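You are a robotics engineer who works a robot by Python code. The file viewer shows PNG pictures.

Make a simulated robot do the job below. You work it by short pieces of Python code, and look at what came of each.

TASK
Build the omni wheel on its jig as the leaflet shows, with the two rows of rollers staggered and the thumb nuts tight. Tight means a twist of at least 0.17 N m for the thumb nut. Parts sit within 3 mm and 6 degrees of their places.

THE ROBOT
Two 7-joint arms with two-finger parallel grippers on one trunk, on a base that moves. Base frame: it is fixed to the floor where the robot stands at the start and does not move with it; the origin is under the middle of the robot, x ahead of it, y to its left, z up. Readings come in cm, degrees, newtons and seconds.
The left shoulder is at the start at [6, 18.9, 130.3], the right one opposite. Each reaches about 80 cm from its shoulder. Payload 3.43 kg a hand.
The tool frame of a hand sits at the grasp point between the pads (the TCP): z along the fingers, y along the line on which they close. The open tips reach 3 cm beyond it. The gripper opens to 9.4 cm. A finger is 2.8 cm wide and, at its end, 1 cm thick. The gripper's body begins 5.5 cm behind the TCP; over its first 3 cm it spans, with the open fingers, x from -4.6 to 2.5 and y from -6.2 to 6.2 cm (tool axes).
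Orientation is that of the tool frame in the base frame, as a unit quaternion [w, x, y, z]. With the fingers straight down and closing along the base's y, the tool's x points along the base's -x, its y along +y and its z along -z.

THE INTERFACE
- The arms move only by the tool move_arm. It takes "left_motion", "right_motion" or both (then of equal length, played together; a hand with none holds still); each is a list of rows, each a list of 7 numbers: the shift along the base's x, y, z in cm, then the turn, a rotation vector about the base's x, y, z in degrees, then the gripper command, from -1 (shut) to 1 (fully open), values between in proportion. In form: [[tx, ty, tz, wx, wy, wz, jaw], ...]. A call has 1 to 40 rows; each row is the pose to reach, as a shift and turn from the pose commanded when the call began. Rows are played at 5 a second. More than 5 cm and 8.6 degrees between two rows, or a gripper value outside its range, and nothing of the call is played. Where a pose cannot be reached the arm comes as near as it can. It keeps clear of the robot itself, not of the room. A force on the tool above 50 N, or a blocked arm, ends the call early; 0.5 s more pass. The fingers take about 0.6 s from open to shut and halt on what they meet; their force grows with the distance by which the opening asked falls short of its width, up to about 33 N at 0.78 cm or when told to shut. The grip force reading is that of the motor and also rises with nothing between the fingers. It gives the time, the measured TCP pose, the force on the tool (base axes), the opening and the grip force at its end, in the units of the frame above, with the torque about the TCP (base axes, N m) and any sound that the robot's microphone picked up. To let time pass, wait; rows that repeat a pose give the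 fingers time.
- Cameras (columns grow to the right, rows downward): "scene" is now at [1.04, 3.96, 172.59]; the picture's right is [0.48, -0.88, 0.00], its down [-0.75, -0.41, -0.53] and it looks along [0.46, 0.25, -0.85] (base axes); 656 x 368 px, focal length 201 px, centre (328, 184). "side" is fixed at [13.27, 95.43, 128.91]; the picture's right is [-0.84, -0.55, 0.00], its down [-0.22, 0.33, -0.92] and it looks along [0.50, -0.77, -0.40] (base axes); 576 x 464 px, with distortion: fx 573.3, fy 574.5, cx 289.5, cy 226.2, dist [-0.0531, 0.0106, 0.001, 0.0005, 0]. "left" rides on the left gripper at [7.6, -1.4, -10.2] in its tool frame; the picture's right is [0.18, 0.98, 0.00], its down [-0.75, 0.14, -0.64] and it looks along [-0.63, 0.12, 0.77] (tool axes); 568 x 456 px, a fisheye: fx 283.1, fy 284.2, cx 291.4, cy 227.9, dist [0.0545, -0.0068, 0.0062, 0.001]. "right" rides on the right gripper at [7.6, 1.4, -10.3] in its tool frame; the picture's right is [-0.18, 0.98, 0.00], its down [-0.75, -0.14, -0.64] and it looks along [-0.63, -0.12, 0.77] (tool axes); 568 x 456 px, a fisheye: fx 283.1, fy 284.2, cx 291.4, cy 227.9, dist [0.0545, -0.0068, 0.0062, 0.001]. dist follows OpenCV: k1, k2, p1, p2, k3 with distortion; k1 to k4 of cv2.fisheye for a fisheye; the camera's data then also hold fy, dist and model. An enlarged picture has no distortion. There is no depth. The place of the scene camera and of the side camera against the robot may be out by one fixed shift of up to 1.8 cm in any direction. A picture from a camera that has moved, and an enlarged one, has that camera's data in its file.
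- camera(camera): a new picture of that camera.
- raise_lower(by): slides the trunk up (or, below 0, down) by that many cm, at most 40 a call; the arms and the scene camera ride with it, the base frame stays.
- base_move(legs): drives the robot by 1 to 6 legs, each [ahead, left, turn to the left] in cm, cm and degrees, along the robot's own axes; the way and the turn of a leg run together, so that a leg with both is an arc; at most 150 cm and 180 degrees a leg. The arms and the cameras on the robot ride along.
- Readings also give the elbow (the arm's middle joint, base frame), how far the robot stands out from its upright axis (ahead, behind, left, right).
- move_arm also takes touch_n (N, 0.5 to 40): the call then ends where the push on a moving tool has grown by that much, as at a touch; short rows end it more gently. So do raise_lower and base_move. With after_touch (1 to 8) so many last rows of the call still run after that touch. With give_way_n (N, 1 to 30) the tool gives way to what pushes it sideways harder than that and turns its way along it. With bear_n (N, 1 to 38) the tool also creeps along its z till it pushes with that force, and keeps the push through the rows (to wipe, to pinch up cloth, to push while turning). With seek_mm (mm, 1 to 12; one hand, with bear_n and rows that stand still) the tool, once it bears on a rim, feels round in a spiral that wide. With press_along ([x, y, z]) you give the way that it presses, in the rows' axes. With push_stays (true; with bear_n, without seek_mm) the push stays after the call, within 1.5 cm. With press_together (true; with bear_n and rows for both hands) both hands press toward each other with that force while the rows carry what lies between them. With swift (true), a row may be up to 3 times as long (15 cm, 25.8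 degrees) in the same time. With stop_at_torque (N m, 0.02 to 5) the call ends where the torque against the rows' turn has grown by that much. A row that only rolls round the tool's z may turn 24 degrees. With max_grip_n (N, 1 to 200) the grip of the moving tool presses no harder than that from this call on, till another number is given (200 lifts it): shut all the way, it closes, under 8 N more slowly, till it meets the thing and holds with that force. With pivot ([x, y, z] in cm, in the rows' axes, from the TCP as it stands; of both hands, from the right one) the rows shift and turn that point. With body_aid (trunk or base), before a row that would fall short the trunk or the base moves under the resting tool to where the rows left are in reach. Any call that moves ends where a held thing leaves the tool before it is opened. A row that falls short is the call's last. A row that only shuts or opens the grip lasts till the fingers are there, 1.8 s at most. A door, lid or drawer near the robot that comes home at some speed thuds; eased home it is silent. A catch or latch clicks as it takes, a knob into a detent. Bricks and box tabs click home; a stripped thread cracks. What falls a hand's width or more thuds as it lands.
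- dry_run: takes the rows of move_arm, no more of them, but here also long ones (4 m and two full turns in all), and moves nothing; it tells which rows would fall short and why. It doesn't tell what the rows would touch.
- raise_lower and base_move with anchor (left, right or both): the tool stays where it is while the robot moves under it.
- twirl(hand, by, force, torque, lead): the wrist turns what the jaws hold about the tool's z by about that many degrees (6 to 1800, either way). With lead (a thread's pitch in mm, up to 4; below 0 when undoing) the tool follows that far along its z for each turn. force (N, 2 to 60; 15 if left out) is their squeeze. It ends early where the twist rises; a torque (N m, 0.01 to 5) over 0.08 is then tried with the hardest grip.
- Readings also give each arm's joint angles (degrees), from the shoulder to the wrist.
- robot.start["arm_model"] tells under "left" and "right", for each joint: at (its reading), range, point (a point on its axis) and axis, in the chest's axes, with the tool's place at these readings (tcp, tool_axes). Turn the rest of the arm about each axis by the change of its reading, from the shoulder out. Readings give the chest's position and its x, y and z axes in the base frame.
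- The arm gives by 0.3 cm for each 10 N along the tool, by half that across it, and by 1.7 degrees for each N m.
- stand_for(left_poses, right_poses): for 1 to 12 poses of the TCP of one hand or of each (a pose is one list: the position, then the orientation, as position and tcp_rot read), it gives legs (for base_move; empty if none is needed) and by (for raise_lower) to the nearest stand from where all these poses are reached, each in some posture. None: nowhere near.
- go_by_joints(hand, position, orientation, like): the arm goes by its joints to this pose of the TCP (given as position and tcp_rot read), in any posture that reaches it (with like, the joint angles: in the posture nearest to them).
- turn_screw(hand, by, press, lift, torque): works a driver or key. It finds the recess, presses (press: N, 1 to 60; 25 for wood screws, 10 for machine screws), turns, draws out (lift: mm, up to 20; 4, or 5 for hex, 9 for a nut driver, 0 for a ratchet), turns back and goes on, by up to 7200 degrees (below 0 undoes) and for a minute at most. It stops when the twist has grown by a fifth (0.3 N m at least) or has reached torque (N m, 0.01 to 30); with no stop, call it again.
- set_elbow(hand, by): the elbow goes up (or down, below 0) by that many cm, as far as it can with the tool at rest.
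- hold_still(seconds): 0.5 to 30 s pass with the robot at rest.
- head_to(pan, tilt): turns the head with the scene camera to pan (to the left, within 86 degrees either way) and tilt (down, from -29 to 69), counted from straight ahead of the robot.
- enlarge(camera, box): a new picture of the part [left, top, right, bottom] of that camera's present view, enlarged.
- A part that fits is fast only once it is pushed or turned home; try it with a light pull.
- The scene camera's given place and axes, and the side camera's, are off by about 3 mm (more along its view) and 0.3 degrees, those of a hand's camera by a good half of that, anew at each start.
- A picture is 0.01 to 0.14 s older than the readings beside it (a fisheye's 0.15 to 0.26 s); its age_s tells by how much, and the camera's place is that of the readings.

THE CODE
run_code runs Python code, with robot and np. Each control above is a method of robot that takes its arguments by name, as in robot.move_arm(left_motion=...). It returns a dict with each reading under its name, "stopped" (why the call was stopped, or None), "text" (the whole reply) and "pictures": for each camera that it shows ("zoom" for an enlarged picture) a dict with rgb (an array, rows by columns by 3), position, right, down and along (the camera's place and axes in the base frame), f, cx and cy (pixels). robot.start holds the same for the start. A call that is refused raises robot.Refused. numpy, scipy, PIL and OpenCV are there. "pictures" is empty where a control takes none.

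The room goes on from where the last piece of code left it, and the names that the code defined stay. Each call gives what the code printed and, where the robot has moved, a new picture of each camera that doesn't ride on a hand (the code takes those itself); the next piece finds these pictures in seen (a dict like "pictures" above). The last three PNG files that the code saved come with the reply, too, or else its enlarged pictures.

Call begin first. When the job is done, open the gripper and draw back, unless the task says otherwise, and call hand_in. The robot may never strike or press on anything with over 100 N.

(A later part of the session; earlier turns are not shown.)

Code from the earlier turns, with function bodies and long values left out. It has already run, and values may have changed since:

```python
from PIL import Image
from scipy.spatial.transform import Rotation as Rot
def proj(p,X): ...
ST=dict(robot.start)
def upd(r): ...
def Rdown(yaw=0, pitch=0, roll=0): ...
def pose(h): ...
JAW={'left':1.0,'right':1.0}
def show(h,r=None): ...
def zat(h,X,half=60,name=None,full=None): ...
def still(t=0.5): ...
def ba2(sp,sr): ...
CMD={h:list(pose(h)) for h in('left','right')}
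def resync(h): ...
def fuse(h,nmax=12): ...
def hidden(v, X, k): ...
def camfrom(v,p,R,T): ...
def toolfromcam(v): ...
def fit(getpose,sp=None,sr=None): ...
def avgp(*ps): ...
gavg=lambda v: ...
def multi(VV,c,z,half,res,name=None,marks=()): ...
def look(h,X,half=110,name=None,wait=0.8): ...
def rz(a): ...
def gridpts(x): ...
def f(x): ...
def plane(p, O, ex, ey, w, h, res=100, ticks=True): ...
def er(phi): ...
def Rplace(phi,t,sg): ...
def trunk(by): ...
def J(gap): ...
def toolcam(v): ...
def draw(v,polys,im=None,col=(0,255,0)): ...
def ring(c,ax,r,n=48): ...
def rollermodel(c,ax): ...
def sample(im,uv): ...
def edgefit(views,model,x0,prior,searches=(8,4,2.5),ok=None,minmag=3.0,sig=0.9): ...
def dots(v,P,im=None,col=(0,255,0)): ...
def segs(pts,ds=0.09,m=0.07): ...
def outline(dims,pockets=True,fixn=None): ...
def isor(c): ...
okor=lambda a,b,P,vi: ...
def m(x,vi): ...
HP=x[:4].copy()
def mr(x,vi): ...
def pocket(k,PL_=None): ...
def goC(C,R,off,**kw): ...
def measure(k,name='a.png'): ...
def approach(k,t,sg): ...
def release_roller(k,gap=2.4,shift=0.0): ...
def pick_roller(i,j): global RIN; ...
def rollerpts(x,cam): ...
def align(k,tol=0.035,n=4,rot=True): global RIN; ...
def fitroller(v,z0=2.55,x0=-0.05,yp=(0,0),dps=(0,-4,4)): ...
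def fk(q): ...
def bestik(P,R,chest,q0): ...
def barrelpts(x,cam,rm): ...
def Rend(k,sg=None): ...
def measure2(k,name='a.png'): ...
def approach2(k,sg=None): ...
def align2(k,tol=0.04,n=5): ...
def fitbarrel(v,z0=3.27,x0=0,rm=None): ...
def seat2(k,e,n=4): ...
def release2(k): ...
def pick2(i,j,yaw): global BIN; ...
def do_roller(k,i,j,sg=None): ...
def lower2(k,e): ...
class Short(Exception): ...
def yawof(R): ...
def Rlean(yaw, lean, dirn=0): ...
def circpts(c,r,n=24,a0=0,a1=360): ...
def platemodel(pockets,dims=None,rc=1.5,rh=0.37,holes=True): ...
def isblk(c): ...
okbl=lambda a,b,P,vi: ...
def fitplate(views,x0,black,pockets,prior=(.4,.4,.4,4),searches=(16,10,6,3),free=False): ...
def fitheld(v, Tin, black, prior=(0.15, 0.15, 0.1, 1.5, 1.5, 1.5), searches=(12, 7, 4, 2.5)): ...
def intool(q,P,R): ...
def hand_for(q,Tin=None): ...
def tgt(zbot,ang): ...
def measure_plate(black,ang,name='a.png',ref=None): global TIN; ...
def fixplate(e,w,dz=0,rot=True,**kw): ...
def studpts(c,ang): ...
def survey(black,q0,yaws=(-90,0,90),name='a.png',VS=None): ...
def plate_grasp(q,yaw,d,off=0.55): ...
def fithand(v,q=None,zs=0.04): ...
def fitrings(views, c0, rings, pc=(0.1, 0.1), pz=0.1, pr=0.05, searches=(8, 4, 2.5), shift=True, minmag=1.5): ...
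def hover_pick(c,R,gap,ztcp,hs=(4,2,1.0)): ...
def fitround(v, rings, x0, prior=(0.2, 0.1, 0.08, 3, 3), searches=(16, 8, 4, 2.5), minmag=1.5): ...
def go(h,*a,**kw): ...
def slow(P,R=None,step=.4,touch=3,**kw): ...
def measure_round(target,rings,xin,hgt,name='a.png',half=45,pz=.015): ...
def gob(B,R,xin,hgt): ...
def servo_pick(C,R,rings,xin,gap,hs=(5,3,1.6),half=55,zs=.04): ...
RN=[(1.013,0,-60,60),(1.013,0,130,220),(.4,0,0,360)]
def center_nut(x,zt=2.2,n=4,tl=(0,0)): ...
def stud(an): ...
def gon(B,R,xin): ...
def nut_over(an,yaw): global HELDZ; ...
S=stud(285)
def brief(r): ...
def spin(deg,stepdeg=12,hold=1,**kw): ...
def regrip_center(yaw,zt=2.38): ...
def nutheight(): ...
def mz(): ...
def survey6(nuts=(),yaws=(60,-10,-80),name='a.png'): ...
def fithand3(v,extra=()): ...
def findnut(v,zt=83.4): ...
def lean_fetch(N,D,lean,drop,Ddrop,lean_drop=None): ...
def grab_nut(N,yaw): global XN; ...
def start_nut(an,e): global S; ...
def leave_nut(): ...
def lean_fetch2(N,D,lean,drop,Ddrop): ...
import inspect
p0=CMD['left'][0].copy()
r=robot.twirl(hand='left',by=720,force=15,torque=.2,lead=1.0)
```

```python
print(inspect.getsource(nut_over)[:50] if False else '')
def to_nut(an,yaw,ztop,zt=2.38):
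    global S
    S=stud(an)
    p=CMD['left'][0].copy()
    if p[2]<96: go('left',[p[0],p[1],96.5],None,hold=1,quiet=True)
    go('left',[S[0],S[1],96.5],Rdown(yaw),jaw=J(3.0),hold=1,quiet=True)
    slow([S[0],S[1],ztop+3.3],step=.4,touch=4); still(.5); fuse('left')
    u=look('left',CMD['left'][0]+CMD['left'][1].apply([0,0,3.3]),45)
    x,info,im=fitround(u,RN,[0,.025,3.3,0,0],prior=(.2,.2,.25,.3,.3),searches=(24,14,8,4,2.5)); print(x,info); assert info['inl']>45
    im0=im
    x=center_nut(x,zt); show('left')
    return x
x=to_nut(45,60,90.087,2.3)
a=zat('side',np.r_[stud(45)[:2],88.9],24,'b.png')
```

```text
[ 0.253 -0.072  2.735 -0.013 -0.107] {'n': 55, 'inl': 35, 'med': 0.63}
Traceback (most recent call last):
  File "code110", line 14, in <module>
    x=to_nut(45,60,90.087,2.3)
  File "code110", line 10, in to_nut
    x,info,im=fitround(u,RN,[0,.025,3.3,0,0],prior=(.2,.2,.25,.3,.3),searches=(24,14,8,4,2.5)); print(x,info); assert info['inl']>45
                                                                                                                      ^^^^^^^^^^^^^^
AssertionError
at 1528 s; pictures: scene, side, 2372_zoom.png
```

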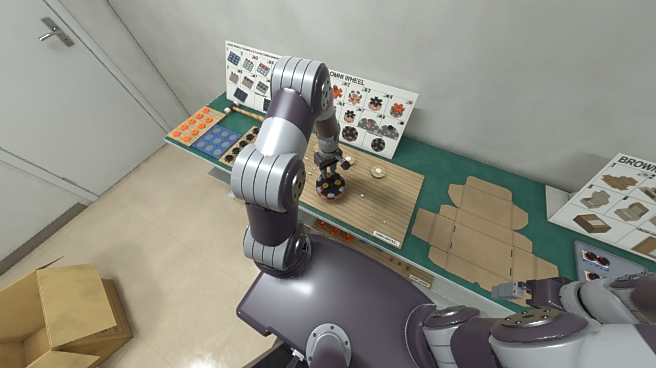

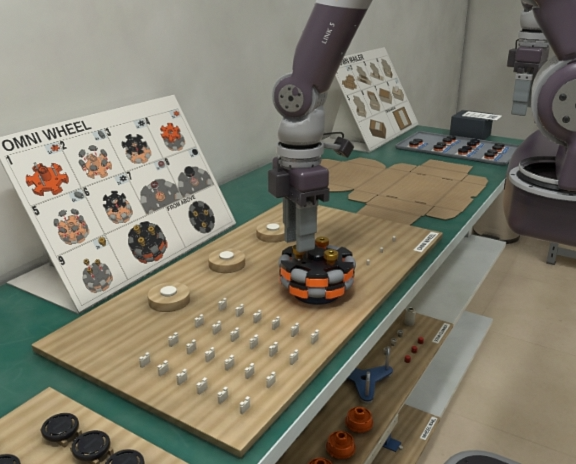

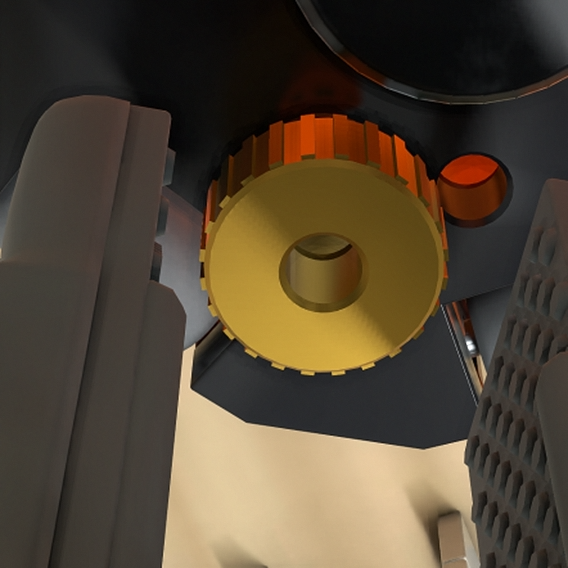

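```python
show('left'); print(CMD['left'][0], S)
u=look('left',CMD['left'][0]+CMD['left'][1].apply([0,0,3.3]),45)
def fitnut(u,z0):
    best=None
    for dx,dy in [(0,0),(0,.25),(0,-.25),(.25,0),(-.25,0),(.2,.2),(.2,-.2),(-.2,.2),(-.2,-.2)]:
        x,info,im=fitround(u,RN,[dx,.025+dy,z0,0,0],prior=(.3,.3,.25,.3,.3),searches=(24,14,8,4,2.5))
        sc=info['inl']-30*info['med']
        if best is None or sc>best[0]: best=(sc,x,info,im)
        if info['inl']>70 and info['med']<.3: break
    return best[1:]
x,info,im=fitnut(u,3.3); print(x,info); Image.fromarray(im).save('a.png')
```

```text
left p [55.31 25.53 93.27] ypr [60.    0.04  0.16] F [-0.7, -1.0, 1.1] M [0.01, -0.02, 0.01] gap 2.97 g 0.1 stop: None t 1528.1
[55.358 25.561 93.348] [55.379 25.577 88.8  ]
[-0.066 -0.01   3.268  0.033  0.008] {'n': 80, 'inl': 75, 'med': 0.09}
at 1529 s; pictures: scene, side, a.png
```

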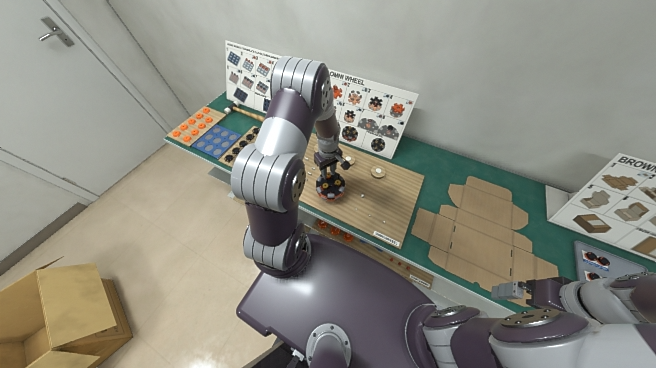

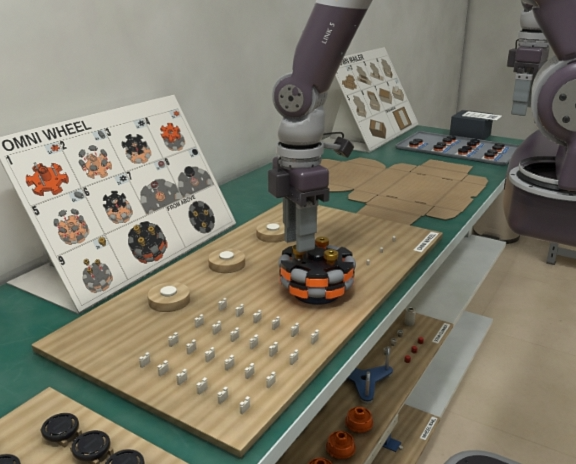

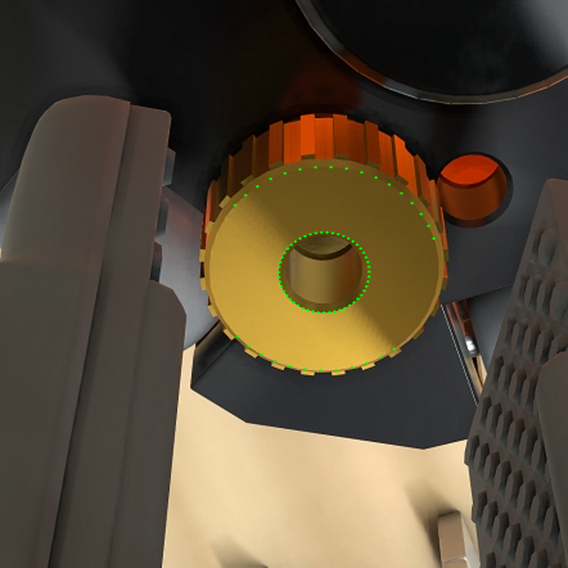

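```python
def center_nut(x,zt=2.2,n=4):
    for it in range(n):
        if abs(x[0])<.04 and abs(x[1]-.025)<.07 and abs(x[2]-zt)<.1: break
        slow(CMD['left'][0]+CMD['left'][1].apply([x[0],x[1]-.025,x[2]-zt]),step=.1)
        u=look('left',CMD['left'][0]+CMD['left'][1].apply([0,0,zt]),45)
        x,info,im=fitnut(u,zt); print(x,info); assert info['inl']>50
    return x
x=center_nut(x,2.25); show('left')
def tw(by,force=15,torque=.2,lead=1.0):
    r=robot.twirl(hand='left',by=by,force=force,torque=torque,lead=lead); upd(r); resync('left'); JAW['left']=J(ST['left_finger_gap'])
    print(r['stopped'],[l for l in r['text'].split('\n') if not l.startswith(('right','left_','chest','stands','robot','trunk','head'))]); show('left'); return r
r=tw(810)
a=zat('side',np.r_[stud(45)[:2],88.9],24,'b.png')
```

```text
[-0.031  0.113  2.274  0.02  -0.004] {'n': 78, 'inl': 71, 'med': 0.07}
[-0.049  0.056  2.231  0.048 -0.007] {'n': 78, 'inl': 71, 'med': 0.12}
[ 0.053 -0.002  2.257  0.04   0.011] {'n': 79, 'inl': 73, 'med': 0.1}
[-0.001  0.03   2.186  0.034 -0.018] {'n': 78, 'inl': 73, 'med': 0.08}
left p [55.4  25.63 92.36] ypr [60.    0.04  0.16] F [-0.6, 0.3, -0.7] M [-0.02, -0.02, 0.01] gap 2.97 g 0.1 stop: None t 1536.9
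None ['time: 1581.8', 'fingers rolled: 810.0', 'strokes: 6']
left p [55.45 25.82 92.17] ypr [-30.02   0.05  -0.25] F [-0.2, 0.3, 0.4] M [-0.01, 0.03, -0.01] gap 3.3 g 0.1 stop: None t 1581.8
at 1582 s; pictures: scene, side, b.png
```

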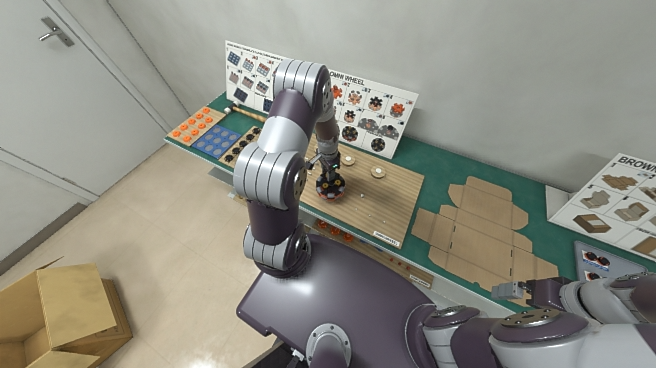

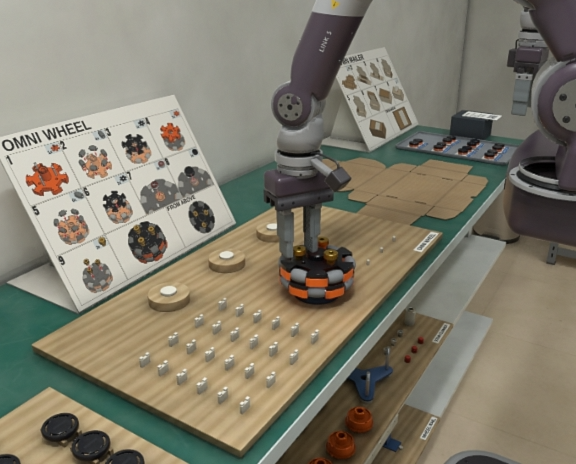

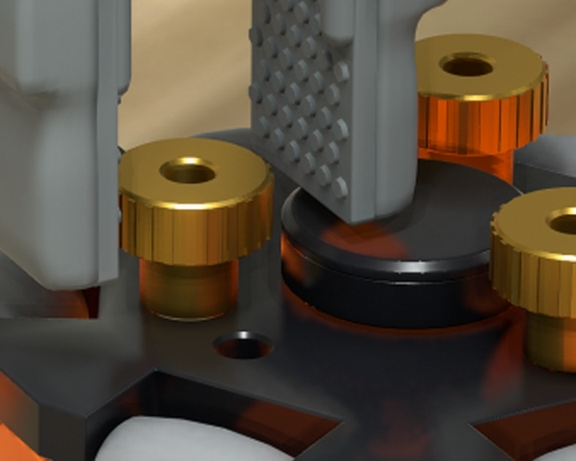

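```python
def regrip(yaw,zt=2.3):
    go('left',None,None,jaw=J(3.0),hold=3,quiet=True); still(.5); resync('left')
    slow(CMD['left'][0]+[0,0,.7],step=.2,touch=8); still(.5); resync('left')
    go('left',np.r_[S[:2],CMD['left'][0][2]],Rdown(yaw),hold=1,quiet=True); still(.5); fuse('left')
    u=look('left',CMD['left'][0]+CMD['left'][1].apply([0,0,2.9]),45)
    x,info,im=fitnut(u,2.95); print(x,info); assert info['inl']>50
    return center_nut(x,zt)
x=regrip(130,2.3)
r=go('left',None,None,jaw=-1,hold=5,max_grip_n=200); show('left')
print(mz())
import dis
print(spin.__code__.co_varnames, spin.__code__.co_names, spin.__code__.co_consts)
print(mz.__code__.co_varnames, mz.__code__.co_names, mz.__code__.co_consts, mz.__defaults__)
```

```text
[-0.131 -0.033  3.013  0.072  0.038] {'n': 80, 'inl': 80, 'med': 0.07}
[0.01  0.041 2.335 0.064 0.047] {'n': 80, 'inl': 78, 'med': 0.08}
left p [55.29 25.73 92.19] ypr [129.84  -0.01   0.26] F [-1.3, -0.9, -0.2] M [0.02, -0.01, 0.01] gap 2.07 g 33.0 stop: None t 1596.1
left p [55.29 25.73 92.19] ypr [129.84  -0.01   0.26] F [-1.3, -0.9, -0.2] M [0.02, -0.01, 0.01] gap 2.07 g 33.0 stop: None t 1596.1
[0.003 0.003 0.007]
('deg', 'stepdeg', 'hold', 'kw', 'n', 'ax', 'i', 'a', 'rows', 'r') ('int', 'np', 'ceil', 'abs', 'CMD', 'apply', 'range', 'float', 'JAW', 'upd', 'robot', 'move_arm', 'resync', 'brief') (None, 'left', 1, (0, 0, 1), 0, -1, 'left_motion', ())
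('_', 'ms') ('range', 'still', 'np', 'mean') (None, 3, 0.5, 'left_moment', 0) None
at 1598 s; pictures: scene, side, 2407_zoom.png, 2411_zoom.png
```

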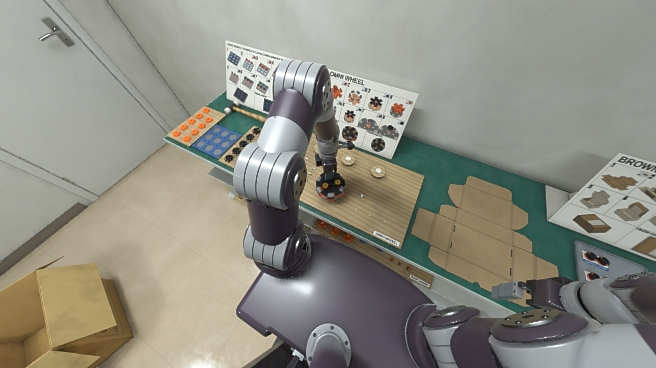

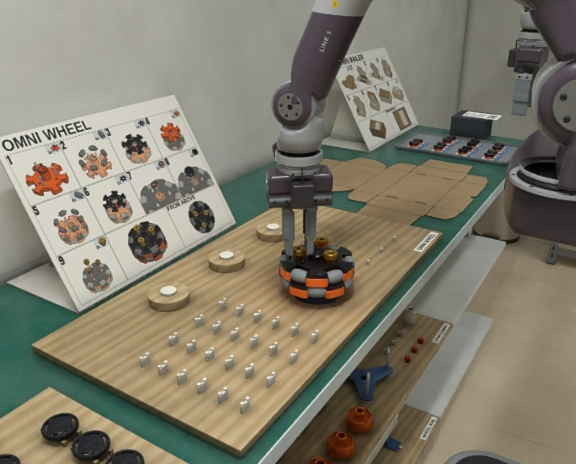

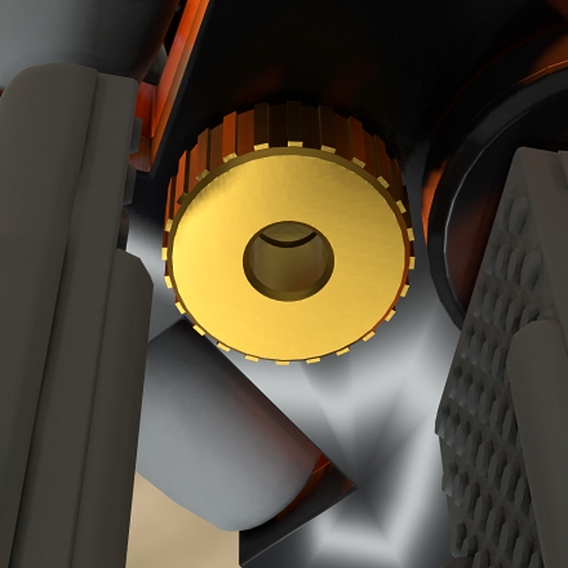

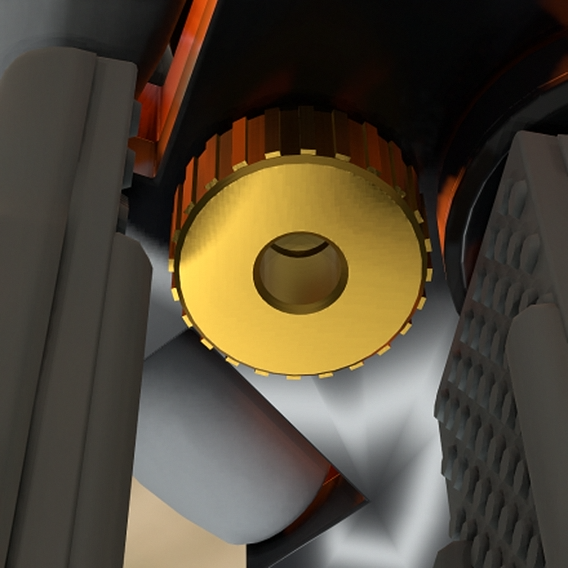

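```python
def qspin(deg,stepdeg=5,hold=0,**kw):
    n=int(np.ceil(abs(deg)/stepdeg)); ax=CMD['left'][1].apply([0,0,1])
    rows=[[0,0,0,*[float(v) for v in ax*deg*i/n],JAW['left']] for i in range(1,n+1)]; rows+= [rows[-1]]*hold
    r=robot.move_arm(left_motion=rows,**kw); upd(r)
    if r['stopped']: resync('left')
    else: CMD['left']=[CMD['left'][0],Rot.from_rotvec(np.radians(ax*deg))*CMD['left'][1]]
    if r.get('heard'): print('HEARD',r['heard'])
    return r
def tighten(total=240,chunk=30,lim=.12,stepdeg=5):
    done=0
    while done<total:
        r=qspin(chunk,stepdeg,stop_at_torque=lim); done+=chunk
        m1=ST['left_moment'][2]; m=mz()
        print(done,'yaw %.1f'%yawof(pose('left')[1]),'m',m1,m,'F',ST['left_mean force'],'p',ST['left_position'],'j7',ST['left_joint angles'][6],r['stopped'])
        if r['stopped'] or m[2]>lim: break
    return m
m=tighten(240)
u=look('left',CMD['left'][0]+CMD['left'][1].apply([0,0,2.3]),45)
```

```text
30 yaw 99.8 m -0.02 [ 0.027 -0.04  -0.02 ] F [-0.03, 0.98, -0.25] p [55.32, 25.71, 92.18] j7 89.0 None
60 yaw 70.0 m 0.06 [-0.023 -0.047  0.02 ] F [1.01, -0.76, 0.26] p [55.52, 25.65, 92.16] j7 58.2 None
90 yaw 39.9 m 0.03 [-0.007 -0.04  -0.02 ] F [1.9, -0.55, 2.86] p [55.55, 25.63, 92.15] j7 28.5 None
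120 yaw 9.9 m 0.03 [0.05  0.023 0.007] F [-0.97, -1.96, -0.08] p [55.55, 25.63, 92.15] j7 -2.1 None
150 yaw -20.0 m 0.01 [ 0.02  -0.037 -0.017] F [1.47, -1.43, -0.28] p [55.48, 25.6, 92.09] j7 -30.9 None
180 yaw -50.2 m 0.04 [-0.053 -0.017 -0.007] F [-0.57, -2.37, 0.21] p [55.47, 25.58, 92.08] j7 -61.9 None
210 yaw -80.0 m -0.02 [-0.013 -0.027  0.017] F [-1.06, -2.45, 0.29] p [55.45, 25.57, 92.08] j7 -91.8 None
240 yaw -110.4 m 0.02 [-0.153  0.07   0.037] F [0.01, -4.16, 0.29] p [55.28, 25.57, 92.12] j7 -122.4 None
at 1623 s; pictures: scene, side, 2451_zoom.png
```

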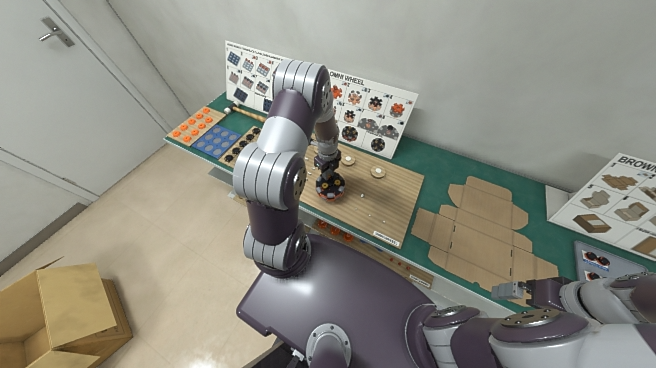

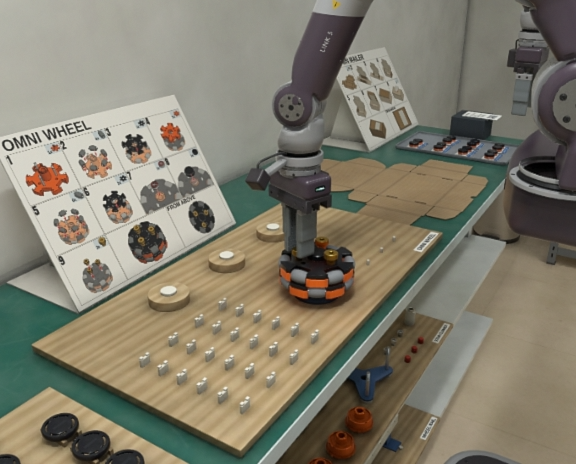

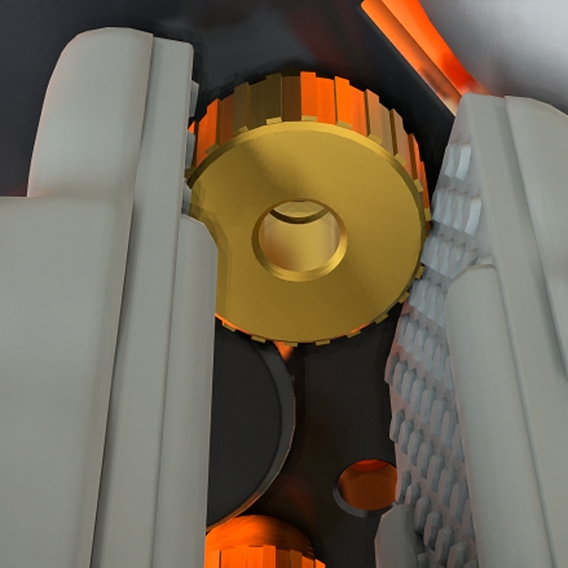

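```python
x=regrip(130,2.4)
r=go('left',None,None,jaw=-1,hold=5,max_grip_n=200,quiet=True); show('left')
m=tighten(240)
a=zat('side',np.r_[HP[:2],87.0],48,'b.png')
```

```text
[-0.05   0.056  3.022  0.064  0.011] {'n': 80, 'inl': 80, 'med': 0.07}
[0.011 0.064 2.425 0.061 0.029] {'n': 80, 'inl': 79, 'med': 0.1}
left p [55.36 25.78 92.23] ypr [130.56   0.3    0.37] F [-0.1, 0.2, -0.1] M [-0.03, -0.02, -0.01] gap 2.07 g 33.1 stop: None t 1640.3
30 yaw 100.4 m 0.03 [ 0.003 -0.06   0.023] F [1.05, -0.59, 0.11] p [55.41, 25.76, 92.22] j7 88.9 None
60 yaw 70.6 m 0.07 [-0.017 -0.007  0.043] F [1.57, -1.07, -0.11] p [55.41, 25.8, 92.22] j7 58.4 None
90 yaw 40.5 m 0.09 [-0.01  -0.007  0.053] F [1.95, -0.97, 0.03] p [55.42, 25.78, 92.22] j7 28.4 None
120 yaw 10.4 m 0.19 [-0.083 -0.047  0.083] F [2.32, -2.64, 0.0] p [55.38, 25.81, 92.26] j7 -2.5 None
150 yaw -17.4 m -0.12 [-0.013  0.    -0.047] F [-1.16, -2.18, -0.05] p [55.36, 25.78, 92.22] j7 -29.6 stopped in row 6 (left hand): the torque grew by the amount asked; the commanded pose is now the measured one
at 1660 s; pictures: scene, side, b.png
```

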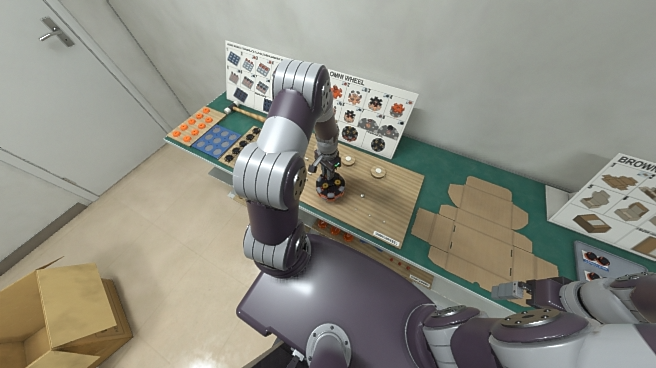

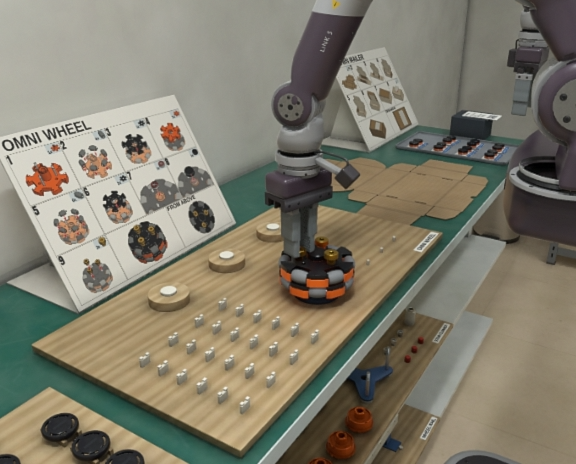

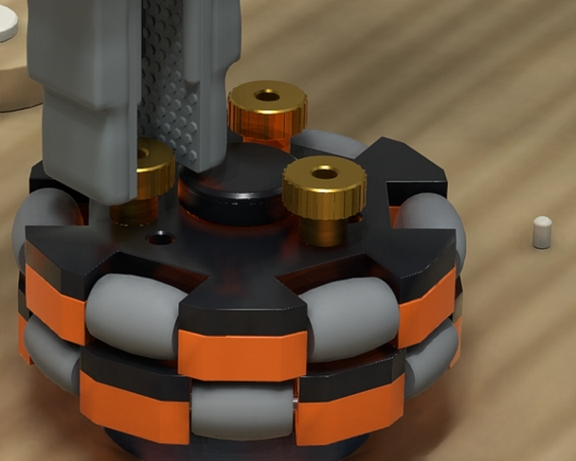

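```python
def release_up():
    go('left',None,None,jaw=J(3.0),hold=3,quiet=True); still(.5); resync('left')
    slow(CMD['left'][0]+[0,0,1.5],step=.2,touch=8); still(.5); resync('left')
    go('left',np.r_[CMD['left'][0][:2],96.0],Rdown(yawof(CMD['left'][1])),hold=1,quiet=True)
def to_nut(an,yaw,ztop,zt=2.4):
    global S
    S=stud(an)
    go('left',[S[0],S[1],96.0],Rdown(yaw),jaw=J(3.0),hold=1,quiet=True)
    slow([S[0],S[1],ztop+3.2],step=.4,touch=4); still(.5); fuse('left')
    u=look('left',CMD['left'][0]+CMD['left'][1].apply([0,0,3.2]),45)
    x,info,im=fitnut(u,3.2); print(x,info); assert info['inl']>50
    x=center_nut(x,zt); show('left')
    return x
release_up()
x=to_nut(285,130,89.8,2.4)
r=go('left',None,None,jaw=-1,hold=5,max_grip_n=200,quiet=True); show('left')
m=tighten(240,chunk=24,stepdeg=4,lim=.15)
a=zat('side',np.r_[HP[:2],87.0],48,'b.png')
```

```text
[-0.081 -0.016  3.194 -0.017  0.044] {'n': 80, 'inl': 80, 'med': 0.1}
[ 0.023  0.016  2.456 -0.021  0.063] {'n': 80, 'inl': 80, 'med': 0.1}
left p [54.07 20.5  92.17] ypr [129.95  -0.35  -0.21] F [-0.1, 0.3, -0.3] M [0.02, 0.0, 0.0] gap 2.96 g 0.0 stop: None t 1676.1
left p [54.11 20.48 92.13] ypr [129.84  -0.2   -0.16] F [1.0, -1.2, 0.0] M [-0.01, -0.02, -0.04] gap 2.05 g 33.2 stop: None t 1678.1
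24 yaw 106.3 m 0.1 [-0.043 -0.083  0.047] F [1.6, -3.0, 0.1] p [54.05, 20.52, 92.17] j7 103.0 None
48 yaw 82.1 m 0.11 [-0.017 -0.047  0.043] F [1.52, -1.09, -0.07] p [54.04, 20.46, 92.12] j7 79.4 None
72 yaw 58.2 m 0.14 [-0.037 -0.147  0.047] F [1.08, -0.4, -0.25] p [54.05, 20.45, 92.13] j7 56.9 None
96 yaw 38.3 m -0.03 [ 0.013 -0.033 -0.04 ] F [1.62, -0.15, 0.24] p [54.12, 20.61, 92.18] j7 36.3 stopped in row 6 (left hand): the torque grew by the amount asked; the commanded pose is now the measured one
at 1694 s; pictures: scene, side, b.png
```

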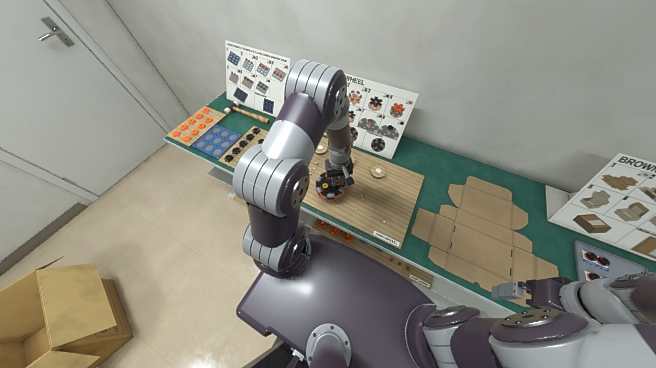

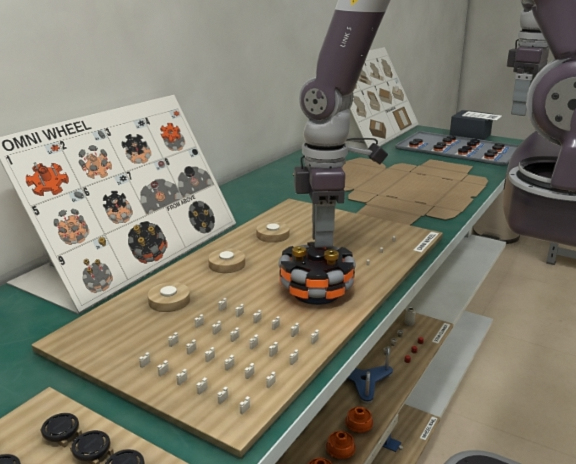

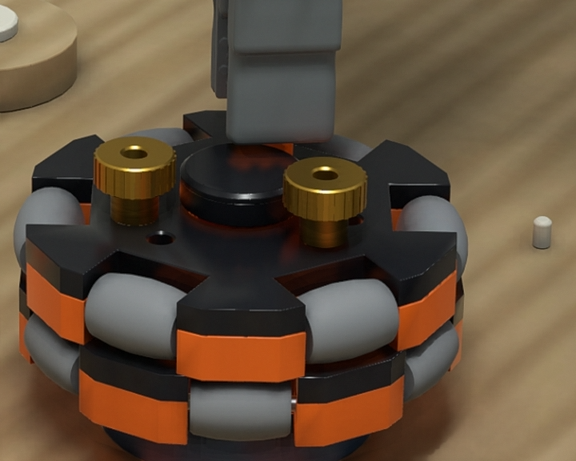

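```python
release_up()
x=to_nut(165,130,89.85,2.4)
r=go('left',None,None,jaw=-1,hold=5,max_grip_n=200,quiet=True); show('left')
m=tighten(264,chunk=24,stepdeg=4,lim=.15)
a=zat('side',np.r_[HP[:2],87.0],48,'b.png')
```

```text
[-0.122  0.27   3.039  0.033  0.008] {'n': 80, 'inl': 80, 'med': 0.06}
[ 0.055 -0.008  2.44   0.03   0.03 ] {'n': 80, 'inl': 80, 'med': 0.06}
[-0.007  0.035  2.377  0.037  0.022] {'n': 80, 'inl': 80, 'med': 0.06}
left p [50.23 24.25 92.25] ypr [130.05   0.2    0.16] F [0.6, 0.1, -0.3] M [0.0, 0.02, 0.01] gap 2.95 g 0.1 stop: None t 1710.1
left p [50.23 24.26 92.24] ypr [130.05   0.2    0.16] F [-0.8, -1.2, 1.0] M [-0.01, 0.0, 0.0] gap 2.03 g 33.0 stop: None t 1711.7
24 yaw 105.9 m 0.02 [ 0.013 -0.03   0.003] F [-0.12, 0.18, 0.24] p [50.25, 24.22, 92.23] j7 95.6 None
48 yaw 81.9 m 0.04 [ 0.     0.067 -0.02 ] F [0.28, -0.64, -0.17] p [50.37, 24.15, 92.21] j7 70.4 None
72 yaw 58.0 m 0.01 [ 0.093  0.057 -0.027] F [0.49, 1.61, 0.19] p [50.33, 24.09, 92.2] j7 48.5 None
96 yaw 33.8 m 0.0 [ 0.04  -0.007  0.007] F [1.9, -1.16, 0.0] p [50.33, 24.13, 92.2] j7 22.3 None
120 yaw 10.1 m 0.01 [ 0.043 -0.043 -0.007] F [1.53, -1.28, 0.22] p [50.37, 24.14, 92.19] j7 -1.6 None
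144 yaw -13.9 m -0.03 [ 0.007 -0.063 -0.003] F [0.9, -0.52, -0.01] p [50.36, 24.1, 92.19] j7 -25.7 None
168 yaw -37.9 m 0.0 [ 0.06  -0.043  0.013] F [0.0, 0.79, 0.2] p [50.34, 24.08, 92.18] j7 -50.1 None
192 yaw -62.0 m 0.02 [ 0.02  -0.043  0.017] F [0.06, 0.73, 0.29] p [50.35, 24.08, 92.17] j7 -73.5 None
216 yaw -85.8 m 0.02 [-0.057 -0.043 -0.02 ] F [-0.08, -0.8, 0.23] p [50.37, 24.14, 92.17] j7 -97.2 None
240 yaw -109.9 m -0.01 [ 0.01 -0.05  0.02] F [0.1, 0.9, 0.3] p [50.35, 24.07, 92.16] j7 -120.4 None
264 yaw -133.7 m 0.04 [ 0.007 -0.04   0.013] F [0.39, 0.68, 0.03] p [50.47, 24.13, 92.24] j7 -143.7 None
at 1745 s; pictures: scene, side, b.png
```

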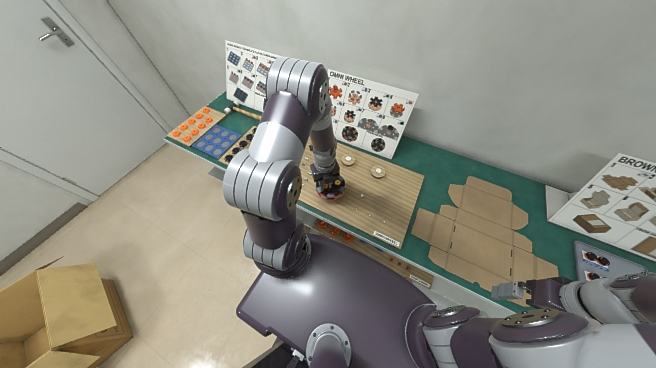

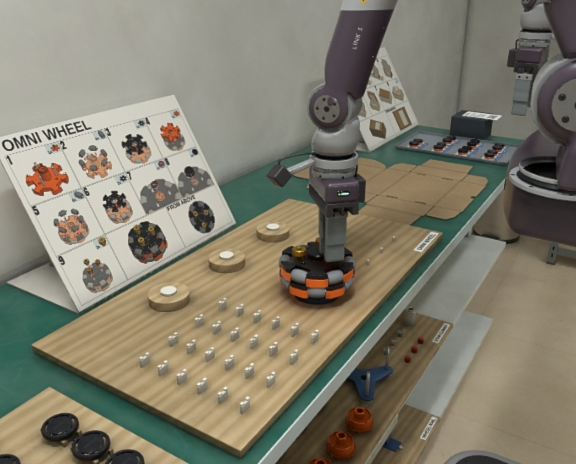

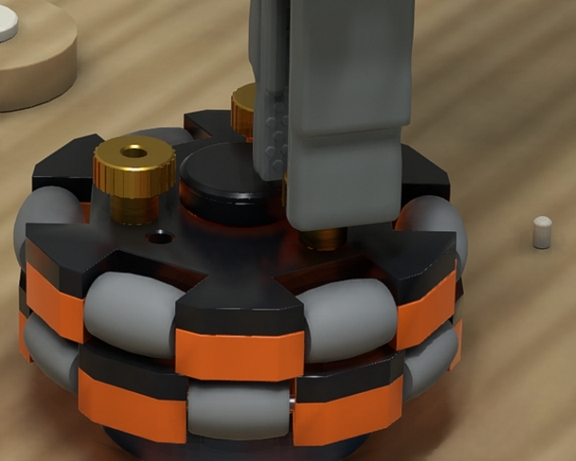

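```python
x=regrip(130,2.4)
r=go('left',None,None,jaw=-1,hold=5,max_grip_n=200,quiet=True); show('left')
m=tighten(264,chunk=24,stepdeg=4,lim=.15)
a=zat('side',np.r_[HP[:2],87.0],48,'b.png')
```

```text
[0.042 0.074 3.2   0.088 0.06 ] {'n': 80, 'inl': 80, 'med': 0.09}
[-0.093  0.096  2.411  0.092  0.053] {'n': 80, 'inl': 80, 'med': 0.1}
[-0.012  0.054  2.413  0.087  0.046] {'n': 80, 'inl': 80, 'med': 0.09}
left p [50.36 24.21 92.29] ypr [130.1   -0.01   0.51] F [1.3, 0.9, 2.3] M [0.02, 0.02, 0.03] gap 2.03 g 33.0 stop: None t 1764.4
24 yaw 106.5 m 0.01 [ 0.017  0.007 -0.023] F [-1.35, 0.78, 1.09] p [50.34, 24.21, 92.28] j7 96.0 None
48 yaw 82.1 m 0.01 [0.053 0.007 0.017] F [0.21, 2.16, 2.47] p [50.39, 24.19, 92.27] j7 71.2 None
72 yaw 58.6 m 0.02 [ 0.    -0.017  0.   ] F [1.64, -1.07, -0.07] p [50.36, 24.22, 92.27] j7 47.3 None
96 yaw 34.3 m -0.01 [0.073 0.003 0.01 ] F [1.39, 1.85, 2.33] p [50.39, 24.2, 92.26] j7 23.1 None
120 yaw 10.3 m 0.01 [ 0.007 -0.023  0.013] F [2.64, -0.95, -0.33] p [50.38, 24.22, 92.25] j7 -1.0 None
144 yaw -13.9 m 0.01 [ 0.017 -0.037  0.   ] F [2.35, -1.27, -0.27] p [50.38, 24.21, 92.25] j7 -24.5 None
168 yaw -37.5 m 0.02 [-0.013 -0.057  0.003] F [2.03, -0.91, 0.08] p [50.42, 24.23, 92.25] j7 -48.2 None
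192 yaw -61.4 m 0.11 [-0.003 -0.047  0.047] F [1.59, -0.79, -0.24] p [50.41, 24.22, 92.25] j7 -71.2 None
216 yaw -85.5 m 0.19 [-0.02  -0.053  0.06 ] F [1.57, -0.96, -0.15] p [50.4, 24.24, 92.25] j7 -96.0 None
240 yaw -102.7 m -0.03 [-0.003 -0.027 -0.03 ] F [0.65, -0.84, -0.2] p [50.37, 24.37, 92.13] j7 -112.8 stopped in row 5 (left hand): the torque grew by the amount asked; the commanded pose is now the measured one
at 1799 s; pictures: scene, side, b.png
```

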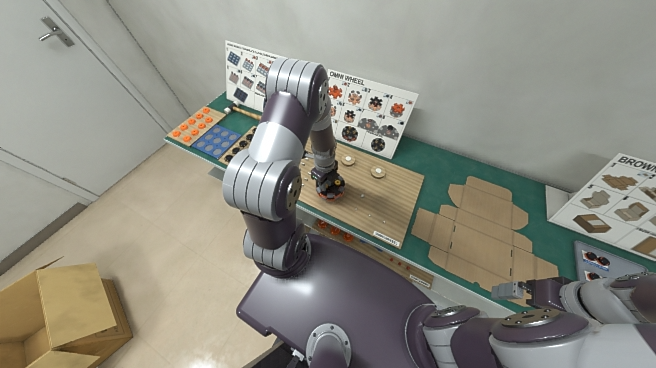

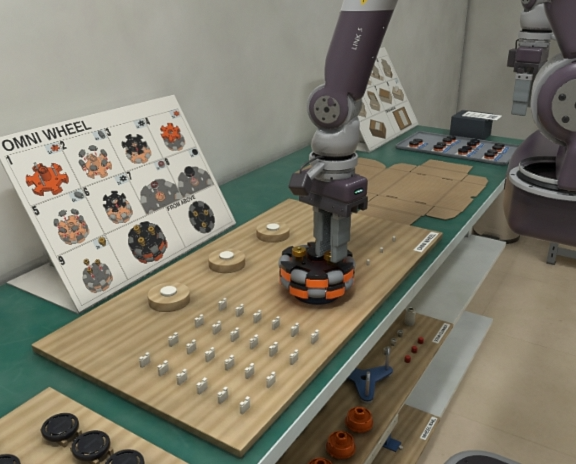

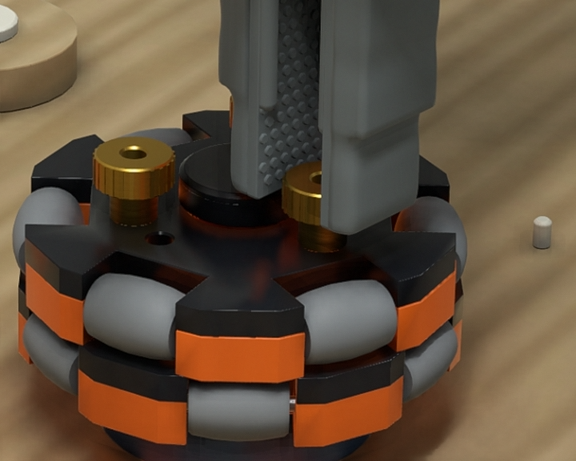

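```python
def final(total=50,chunk=5,goal=.28):
    done=0; ms=[]
    while done<total:
        r=qspin(chunk,chunk/2,stop_at_torque=.3); done+=chunk
        ms.append(ST['left_moment'][2])
        print(done,'yaw %.1f'%yawof(pose('left')[1]),'M',ST['left_moment'],'F',ST['left_contact_force'],'gap',ST['left_finger_gap'],'t',ST['time'],r['stopped'])
        if r['stopped'] or r.get('heard') or (len(ms)>1 and np.mean(ms[-2:])>goal) or ms[-1]>goal+.06: break
    return ms
u0=look('left',CMD['left'][0]+CMD['left'][1].apply([0,0,2.3]),45,'a.png')
ms=final(45)
print(mz())
u1=look('left',CMD['left'][0]+CMD['left'][1].apply([0,0,2.3]),45,'b.png')
```

```text
5 yaw -106.8 M [-0.04, 0.01, 0.22] F [1.5, -0.5, 1.1] gap 2.04 t 1800.8 None
10 yaw -111.9 M [0.04, -0.03, 0.22] F [2.6, -1.3, 0.0] gap 2.04 t 1801.5 None
15 yaw -117.1 M [-0.01, -0.02, 0.14] F [3.2, -1.6, 0.1] gap 2.04 t 1802.3 None
20 yaw -121.8 M [0.02, -0.11, 0.25] F [4.1, 0.1, -0.2] gap 2.04 t 1802.9 None
25 yaw -127.0 M [-0.01, -0.02, 0.2] F [2.6, -0.7, 0.1] gap 2.04 t 1803.6 None
30 yaw -131.8 M [-0.01, -0.08, 0.23] F [3.3, -0.4, 0.6] gap 2.05 t 1804.2 None
35 yaw -136.8 M [-0.02, -0.03, 0.28] F [2.2, -1.1, 0.0] gap 2.05 t 1804.8 None
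40 yaw -141.7 M [0.01, -0.04, 0.26] F [1.4, -0.6, 1.2] gap 2.05 t 1805.5 None
45 yaw -147.0 M [-0.03, -0.07, 0.18] F [1.7, -2.1, -0.7] gap 2.1 t 1806.3 None
[-0.027 -0.037  0.113]
at 1809 s; pictures: scene, side, a.png, b.png
```

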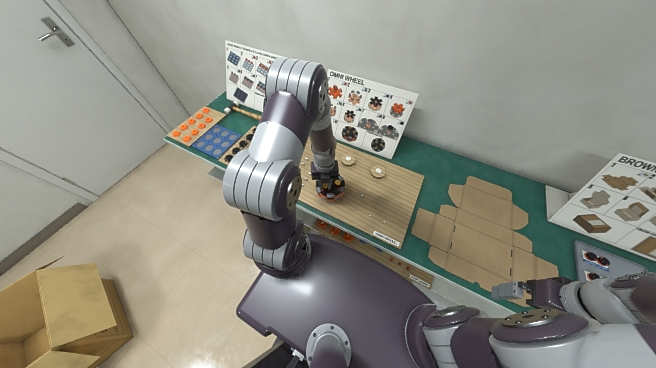

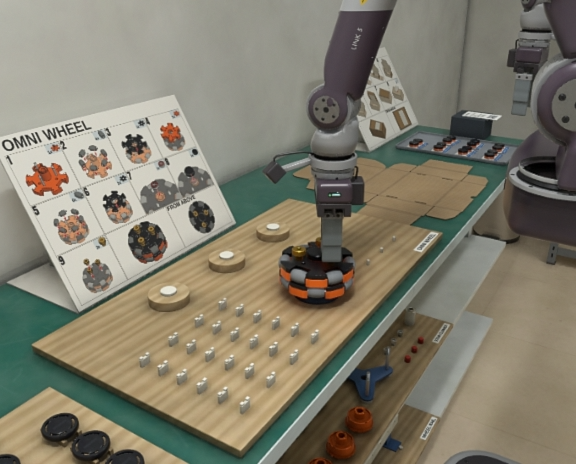

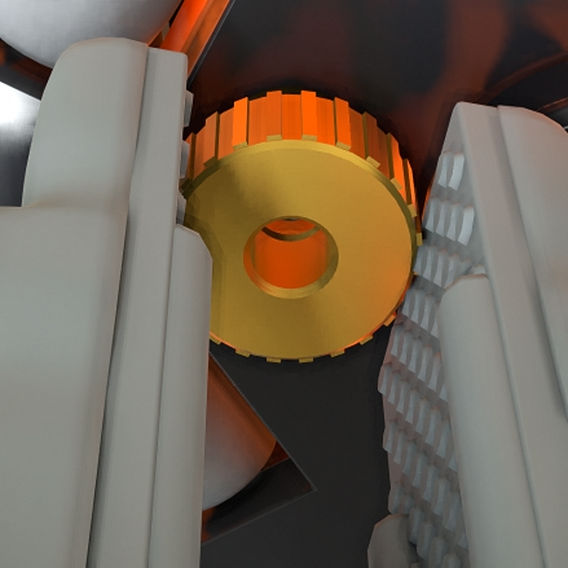

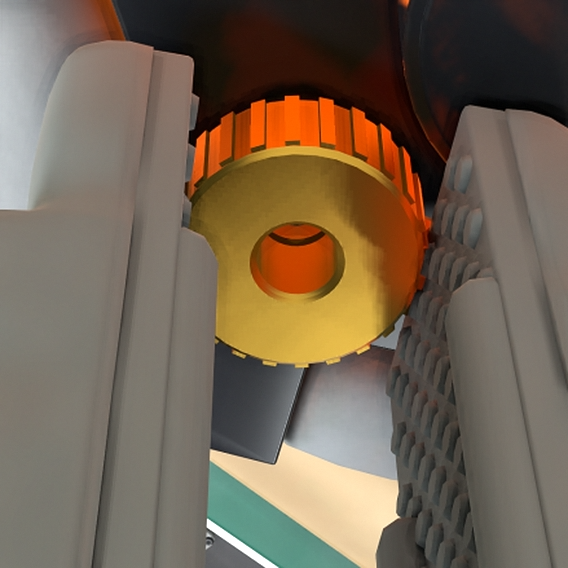

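```python
import types
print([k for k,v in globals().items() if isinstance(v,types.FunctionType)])
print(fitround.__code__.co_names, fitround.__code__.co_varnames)
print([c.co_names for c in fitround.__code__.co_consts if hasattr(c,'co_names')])
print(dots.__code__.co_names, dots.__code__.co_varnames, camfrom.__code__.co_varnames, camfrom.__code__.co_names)
print(u1.keys(), RN)
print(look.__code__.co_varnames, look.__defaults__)
```

```text
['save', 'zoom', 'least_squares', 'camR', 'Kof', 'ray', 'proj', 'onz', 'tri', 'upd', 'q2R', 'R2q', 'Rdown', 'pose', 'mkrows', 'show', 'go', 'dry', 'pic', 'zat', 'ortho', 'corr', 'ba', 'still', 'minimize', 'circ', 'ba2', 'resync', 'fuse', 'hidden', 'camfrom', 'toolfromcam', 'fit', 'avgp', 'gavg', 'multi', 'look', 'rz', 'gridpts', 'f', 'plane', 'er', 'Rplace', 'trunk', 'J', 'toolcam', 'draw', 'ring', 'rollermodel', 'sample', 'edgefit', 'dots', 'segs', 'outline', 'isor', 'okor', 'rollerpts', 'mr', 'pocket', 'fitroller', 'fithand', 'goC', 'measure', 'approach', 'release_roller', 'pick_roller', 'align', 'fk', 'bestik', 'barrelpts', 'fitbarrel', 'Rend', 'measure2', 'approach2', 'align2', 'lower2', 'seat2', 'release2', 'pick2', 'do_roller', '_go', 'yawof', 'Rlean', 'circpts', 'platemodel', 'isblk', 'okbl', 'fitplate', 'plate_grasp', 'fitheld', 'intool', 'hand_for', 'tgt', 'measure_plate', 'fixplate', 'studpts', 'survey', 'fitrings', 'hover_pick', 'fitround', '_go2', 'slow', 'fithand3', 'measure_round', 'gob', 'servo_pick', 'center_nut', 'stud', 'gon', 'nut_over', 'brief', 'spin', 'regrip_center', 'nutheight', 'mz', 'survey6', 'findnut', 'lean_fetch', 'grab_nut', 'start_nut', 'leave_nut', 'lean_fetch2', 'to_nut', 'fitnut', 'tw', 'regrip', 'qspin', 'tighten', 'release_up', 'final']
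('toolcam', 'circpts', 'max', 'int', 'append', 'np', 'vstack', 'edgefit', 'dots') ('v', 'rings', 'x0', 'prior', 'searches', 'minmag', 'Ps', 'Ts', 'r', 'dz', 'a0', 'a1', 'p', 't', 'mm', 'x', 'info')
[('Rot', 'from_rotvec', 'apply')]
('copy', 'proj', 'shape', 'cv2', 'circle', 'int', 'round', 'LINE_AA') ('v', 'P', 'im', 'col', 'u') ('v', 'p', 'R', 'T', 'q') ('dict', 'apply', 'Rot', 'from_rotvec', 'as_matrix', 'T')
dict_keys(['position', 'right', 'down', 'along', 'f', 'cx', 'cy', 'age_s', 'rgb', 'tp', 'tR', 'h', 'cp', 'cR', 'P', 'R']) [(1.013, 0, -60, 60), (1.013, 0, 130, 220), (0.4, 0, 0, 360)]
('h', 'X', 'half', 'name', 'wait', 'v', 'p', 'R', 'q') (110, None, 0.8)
at 1809 s; pictures: none, as the robot has not moved
```

```python
from scipy.ndimage import map_coordinates
def unwrap(u,x,a=np.arange(-60,60,.25),rs=np.arange(.9,1.12,.004),dz=.03):
    c=toolcam(u); A,Rr=np.meshgrid(np.radians(a),rs)
    P=np.stack([x[0]+Rr*np.cos(A),x[1]+Rr*np.sin(A),x[2]+dz+0*A],-1).reshape(-1,3)
    uv=proj(c,P); uv=np.asarray(uv)
    im=np.stack([map_coordinates(u['rgb'][...,k].astype(float),[uv[:,1],uv[:,0]],order=1) for k in range(3)],-1).reshape(*A.shape,3)
    return im
ims=[]
for u in (u0,u1):
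    x,info,im=fitnut(u,2.35); print(x,info)
    ims.append(np.hstack([unwrap(u,x),unwrap(u,x,np.arange(120,240,.25))]))
Image.fromarray(np.vstack(ims).astype(np.uint8)).resize((1920,440)).save('a.png')
```

```text
[-0.057  0.024  2.389 -0.058  0.03 ] {'n': 78, 'inl': 72, 'med': 0.11}
[-0.093  0.031  2.41   0.001  0.069] {'n': 79, 'inl': 77, 'med': 0.15}
at 1809 s; pictures: a.png
```

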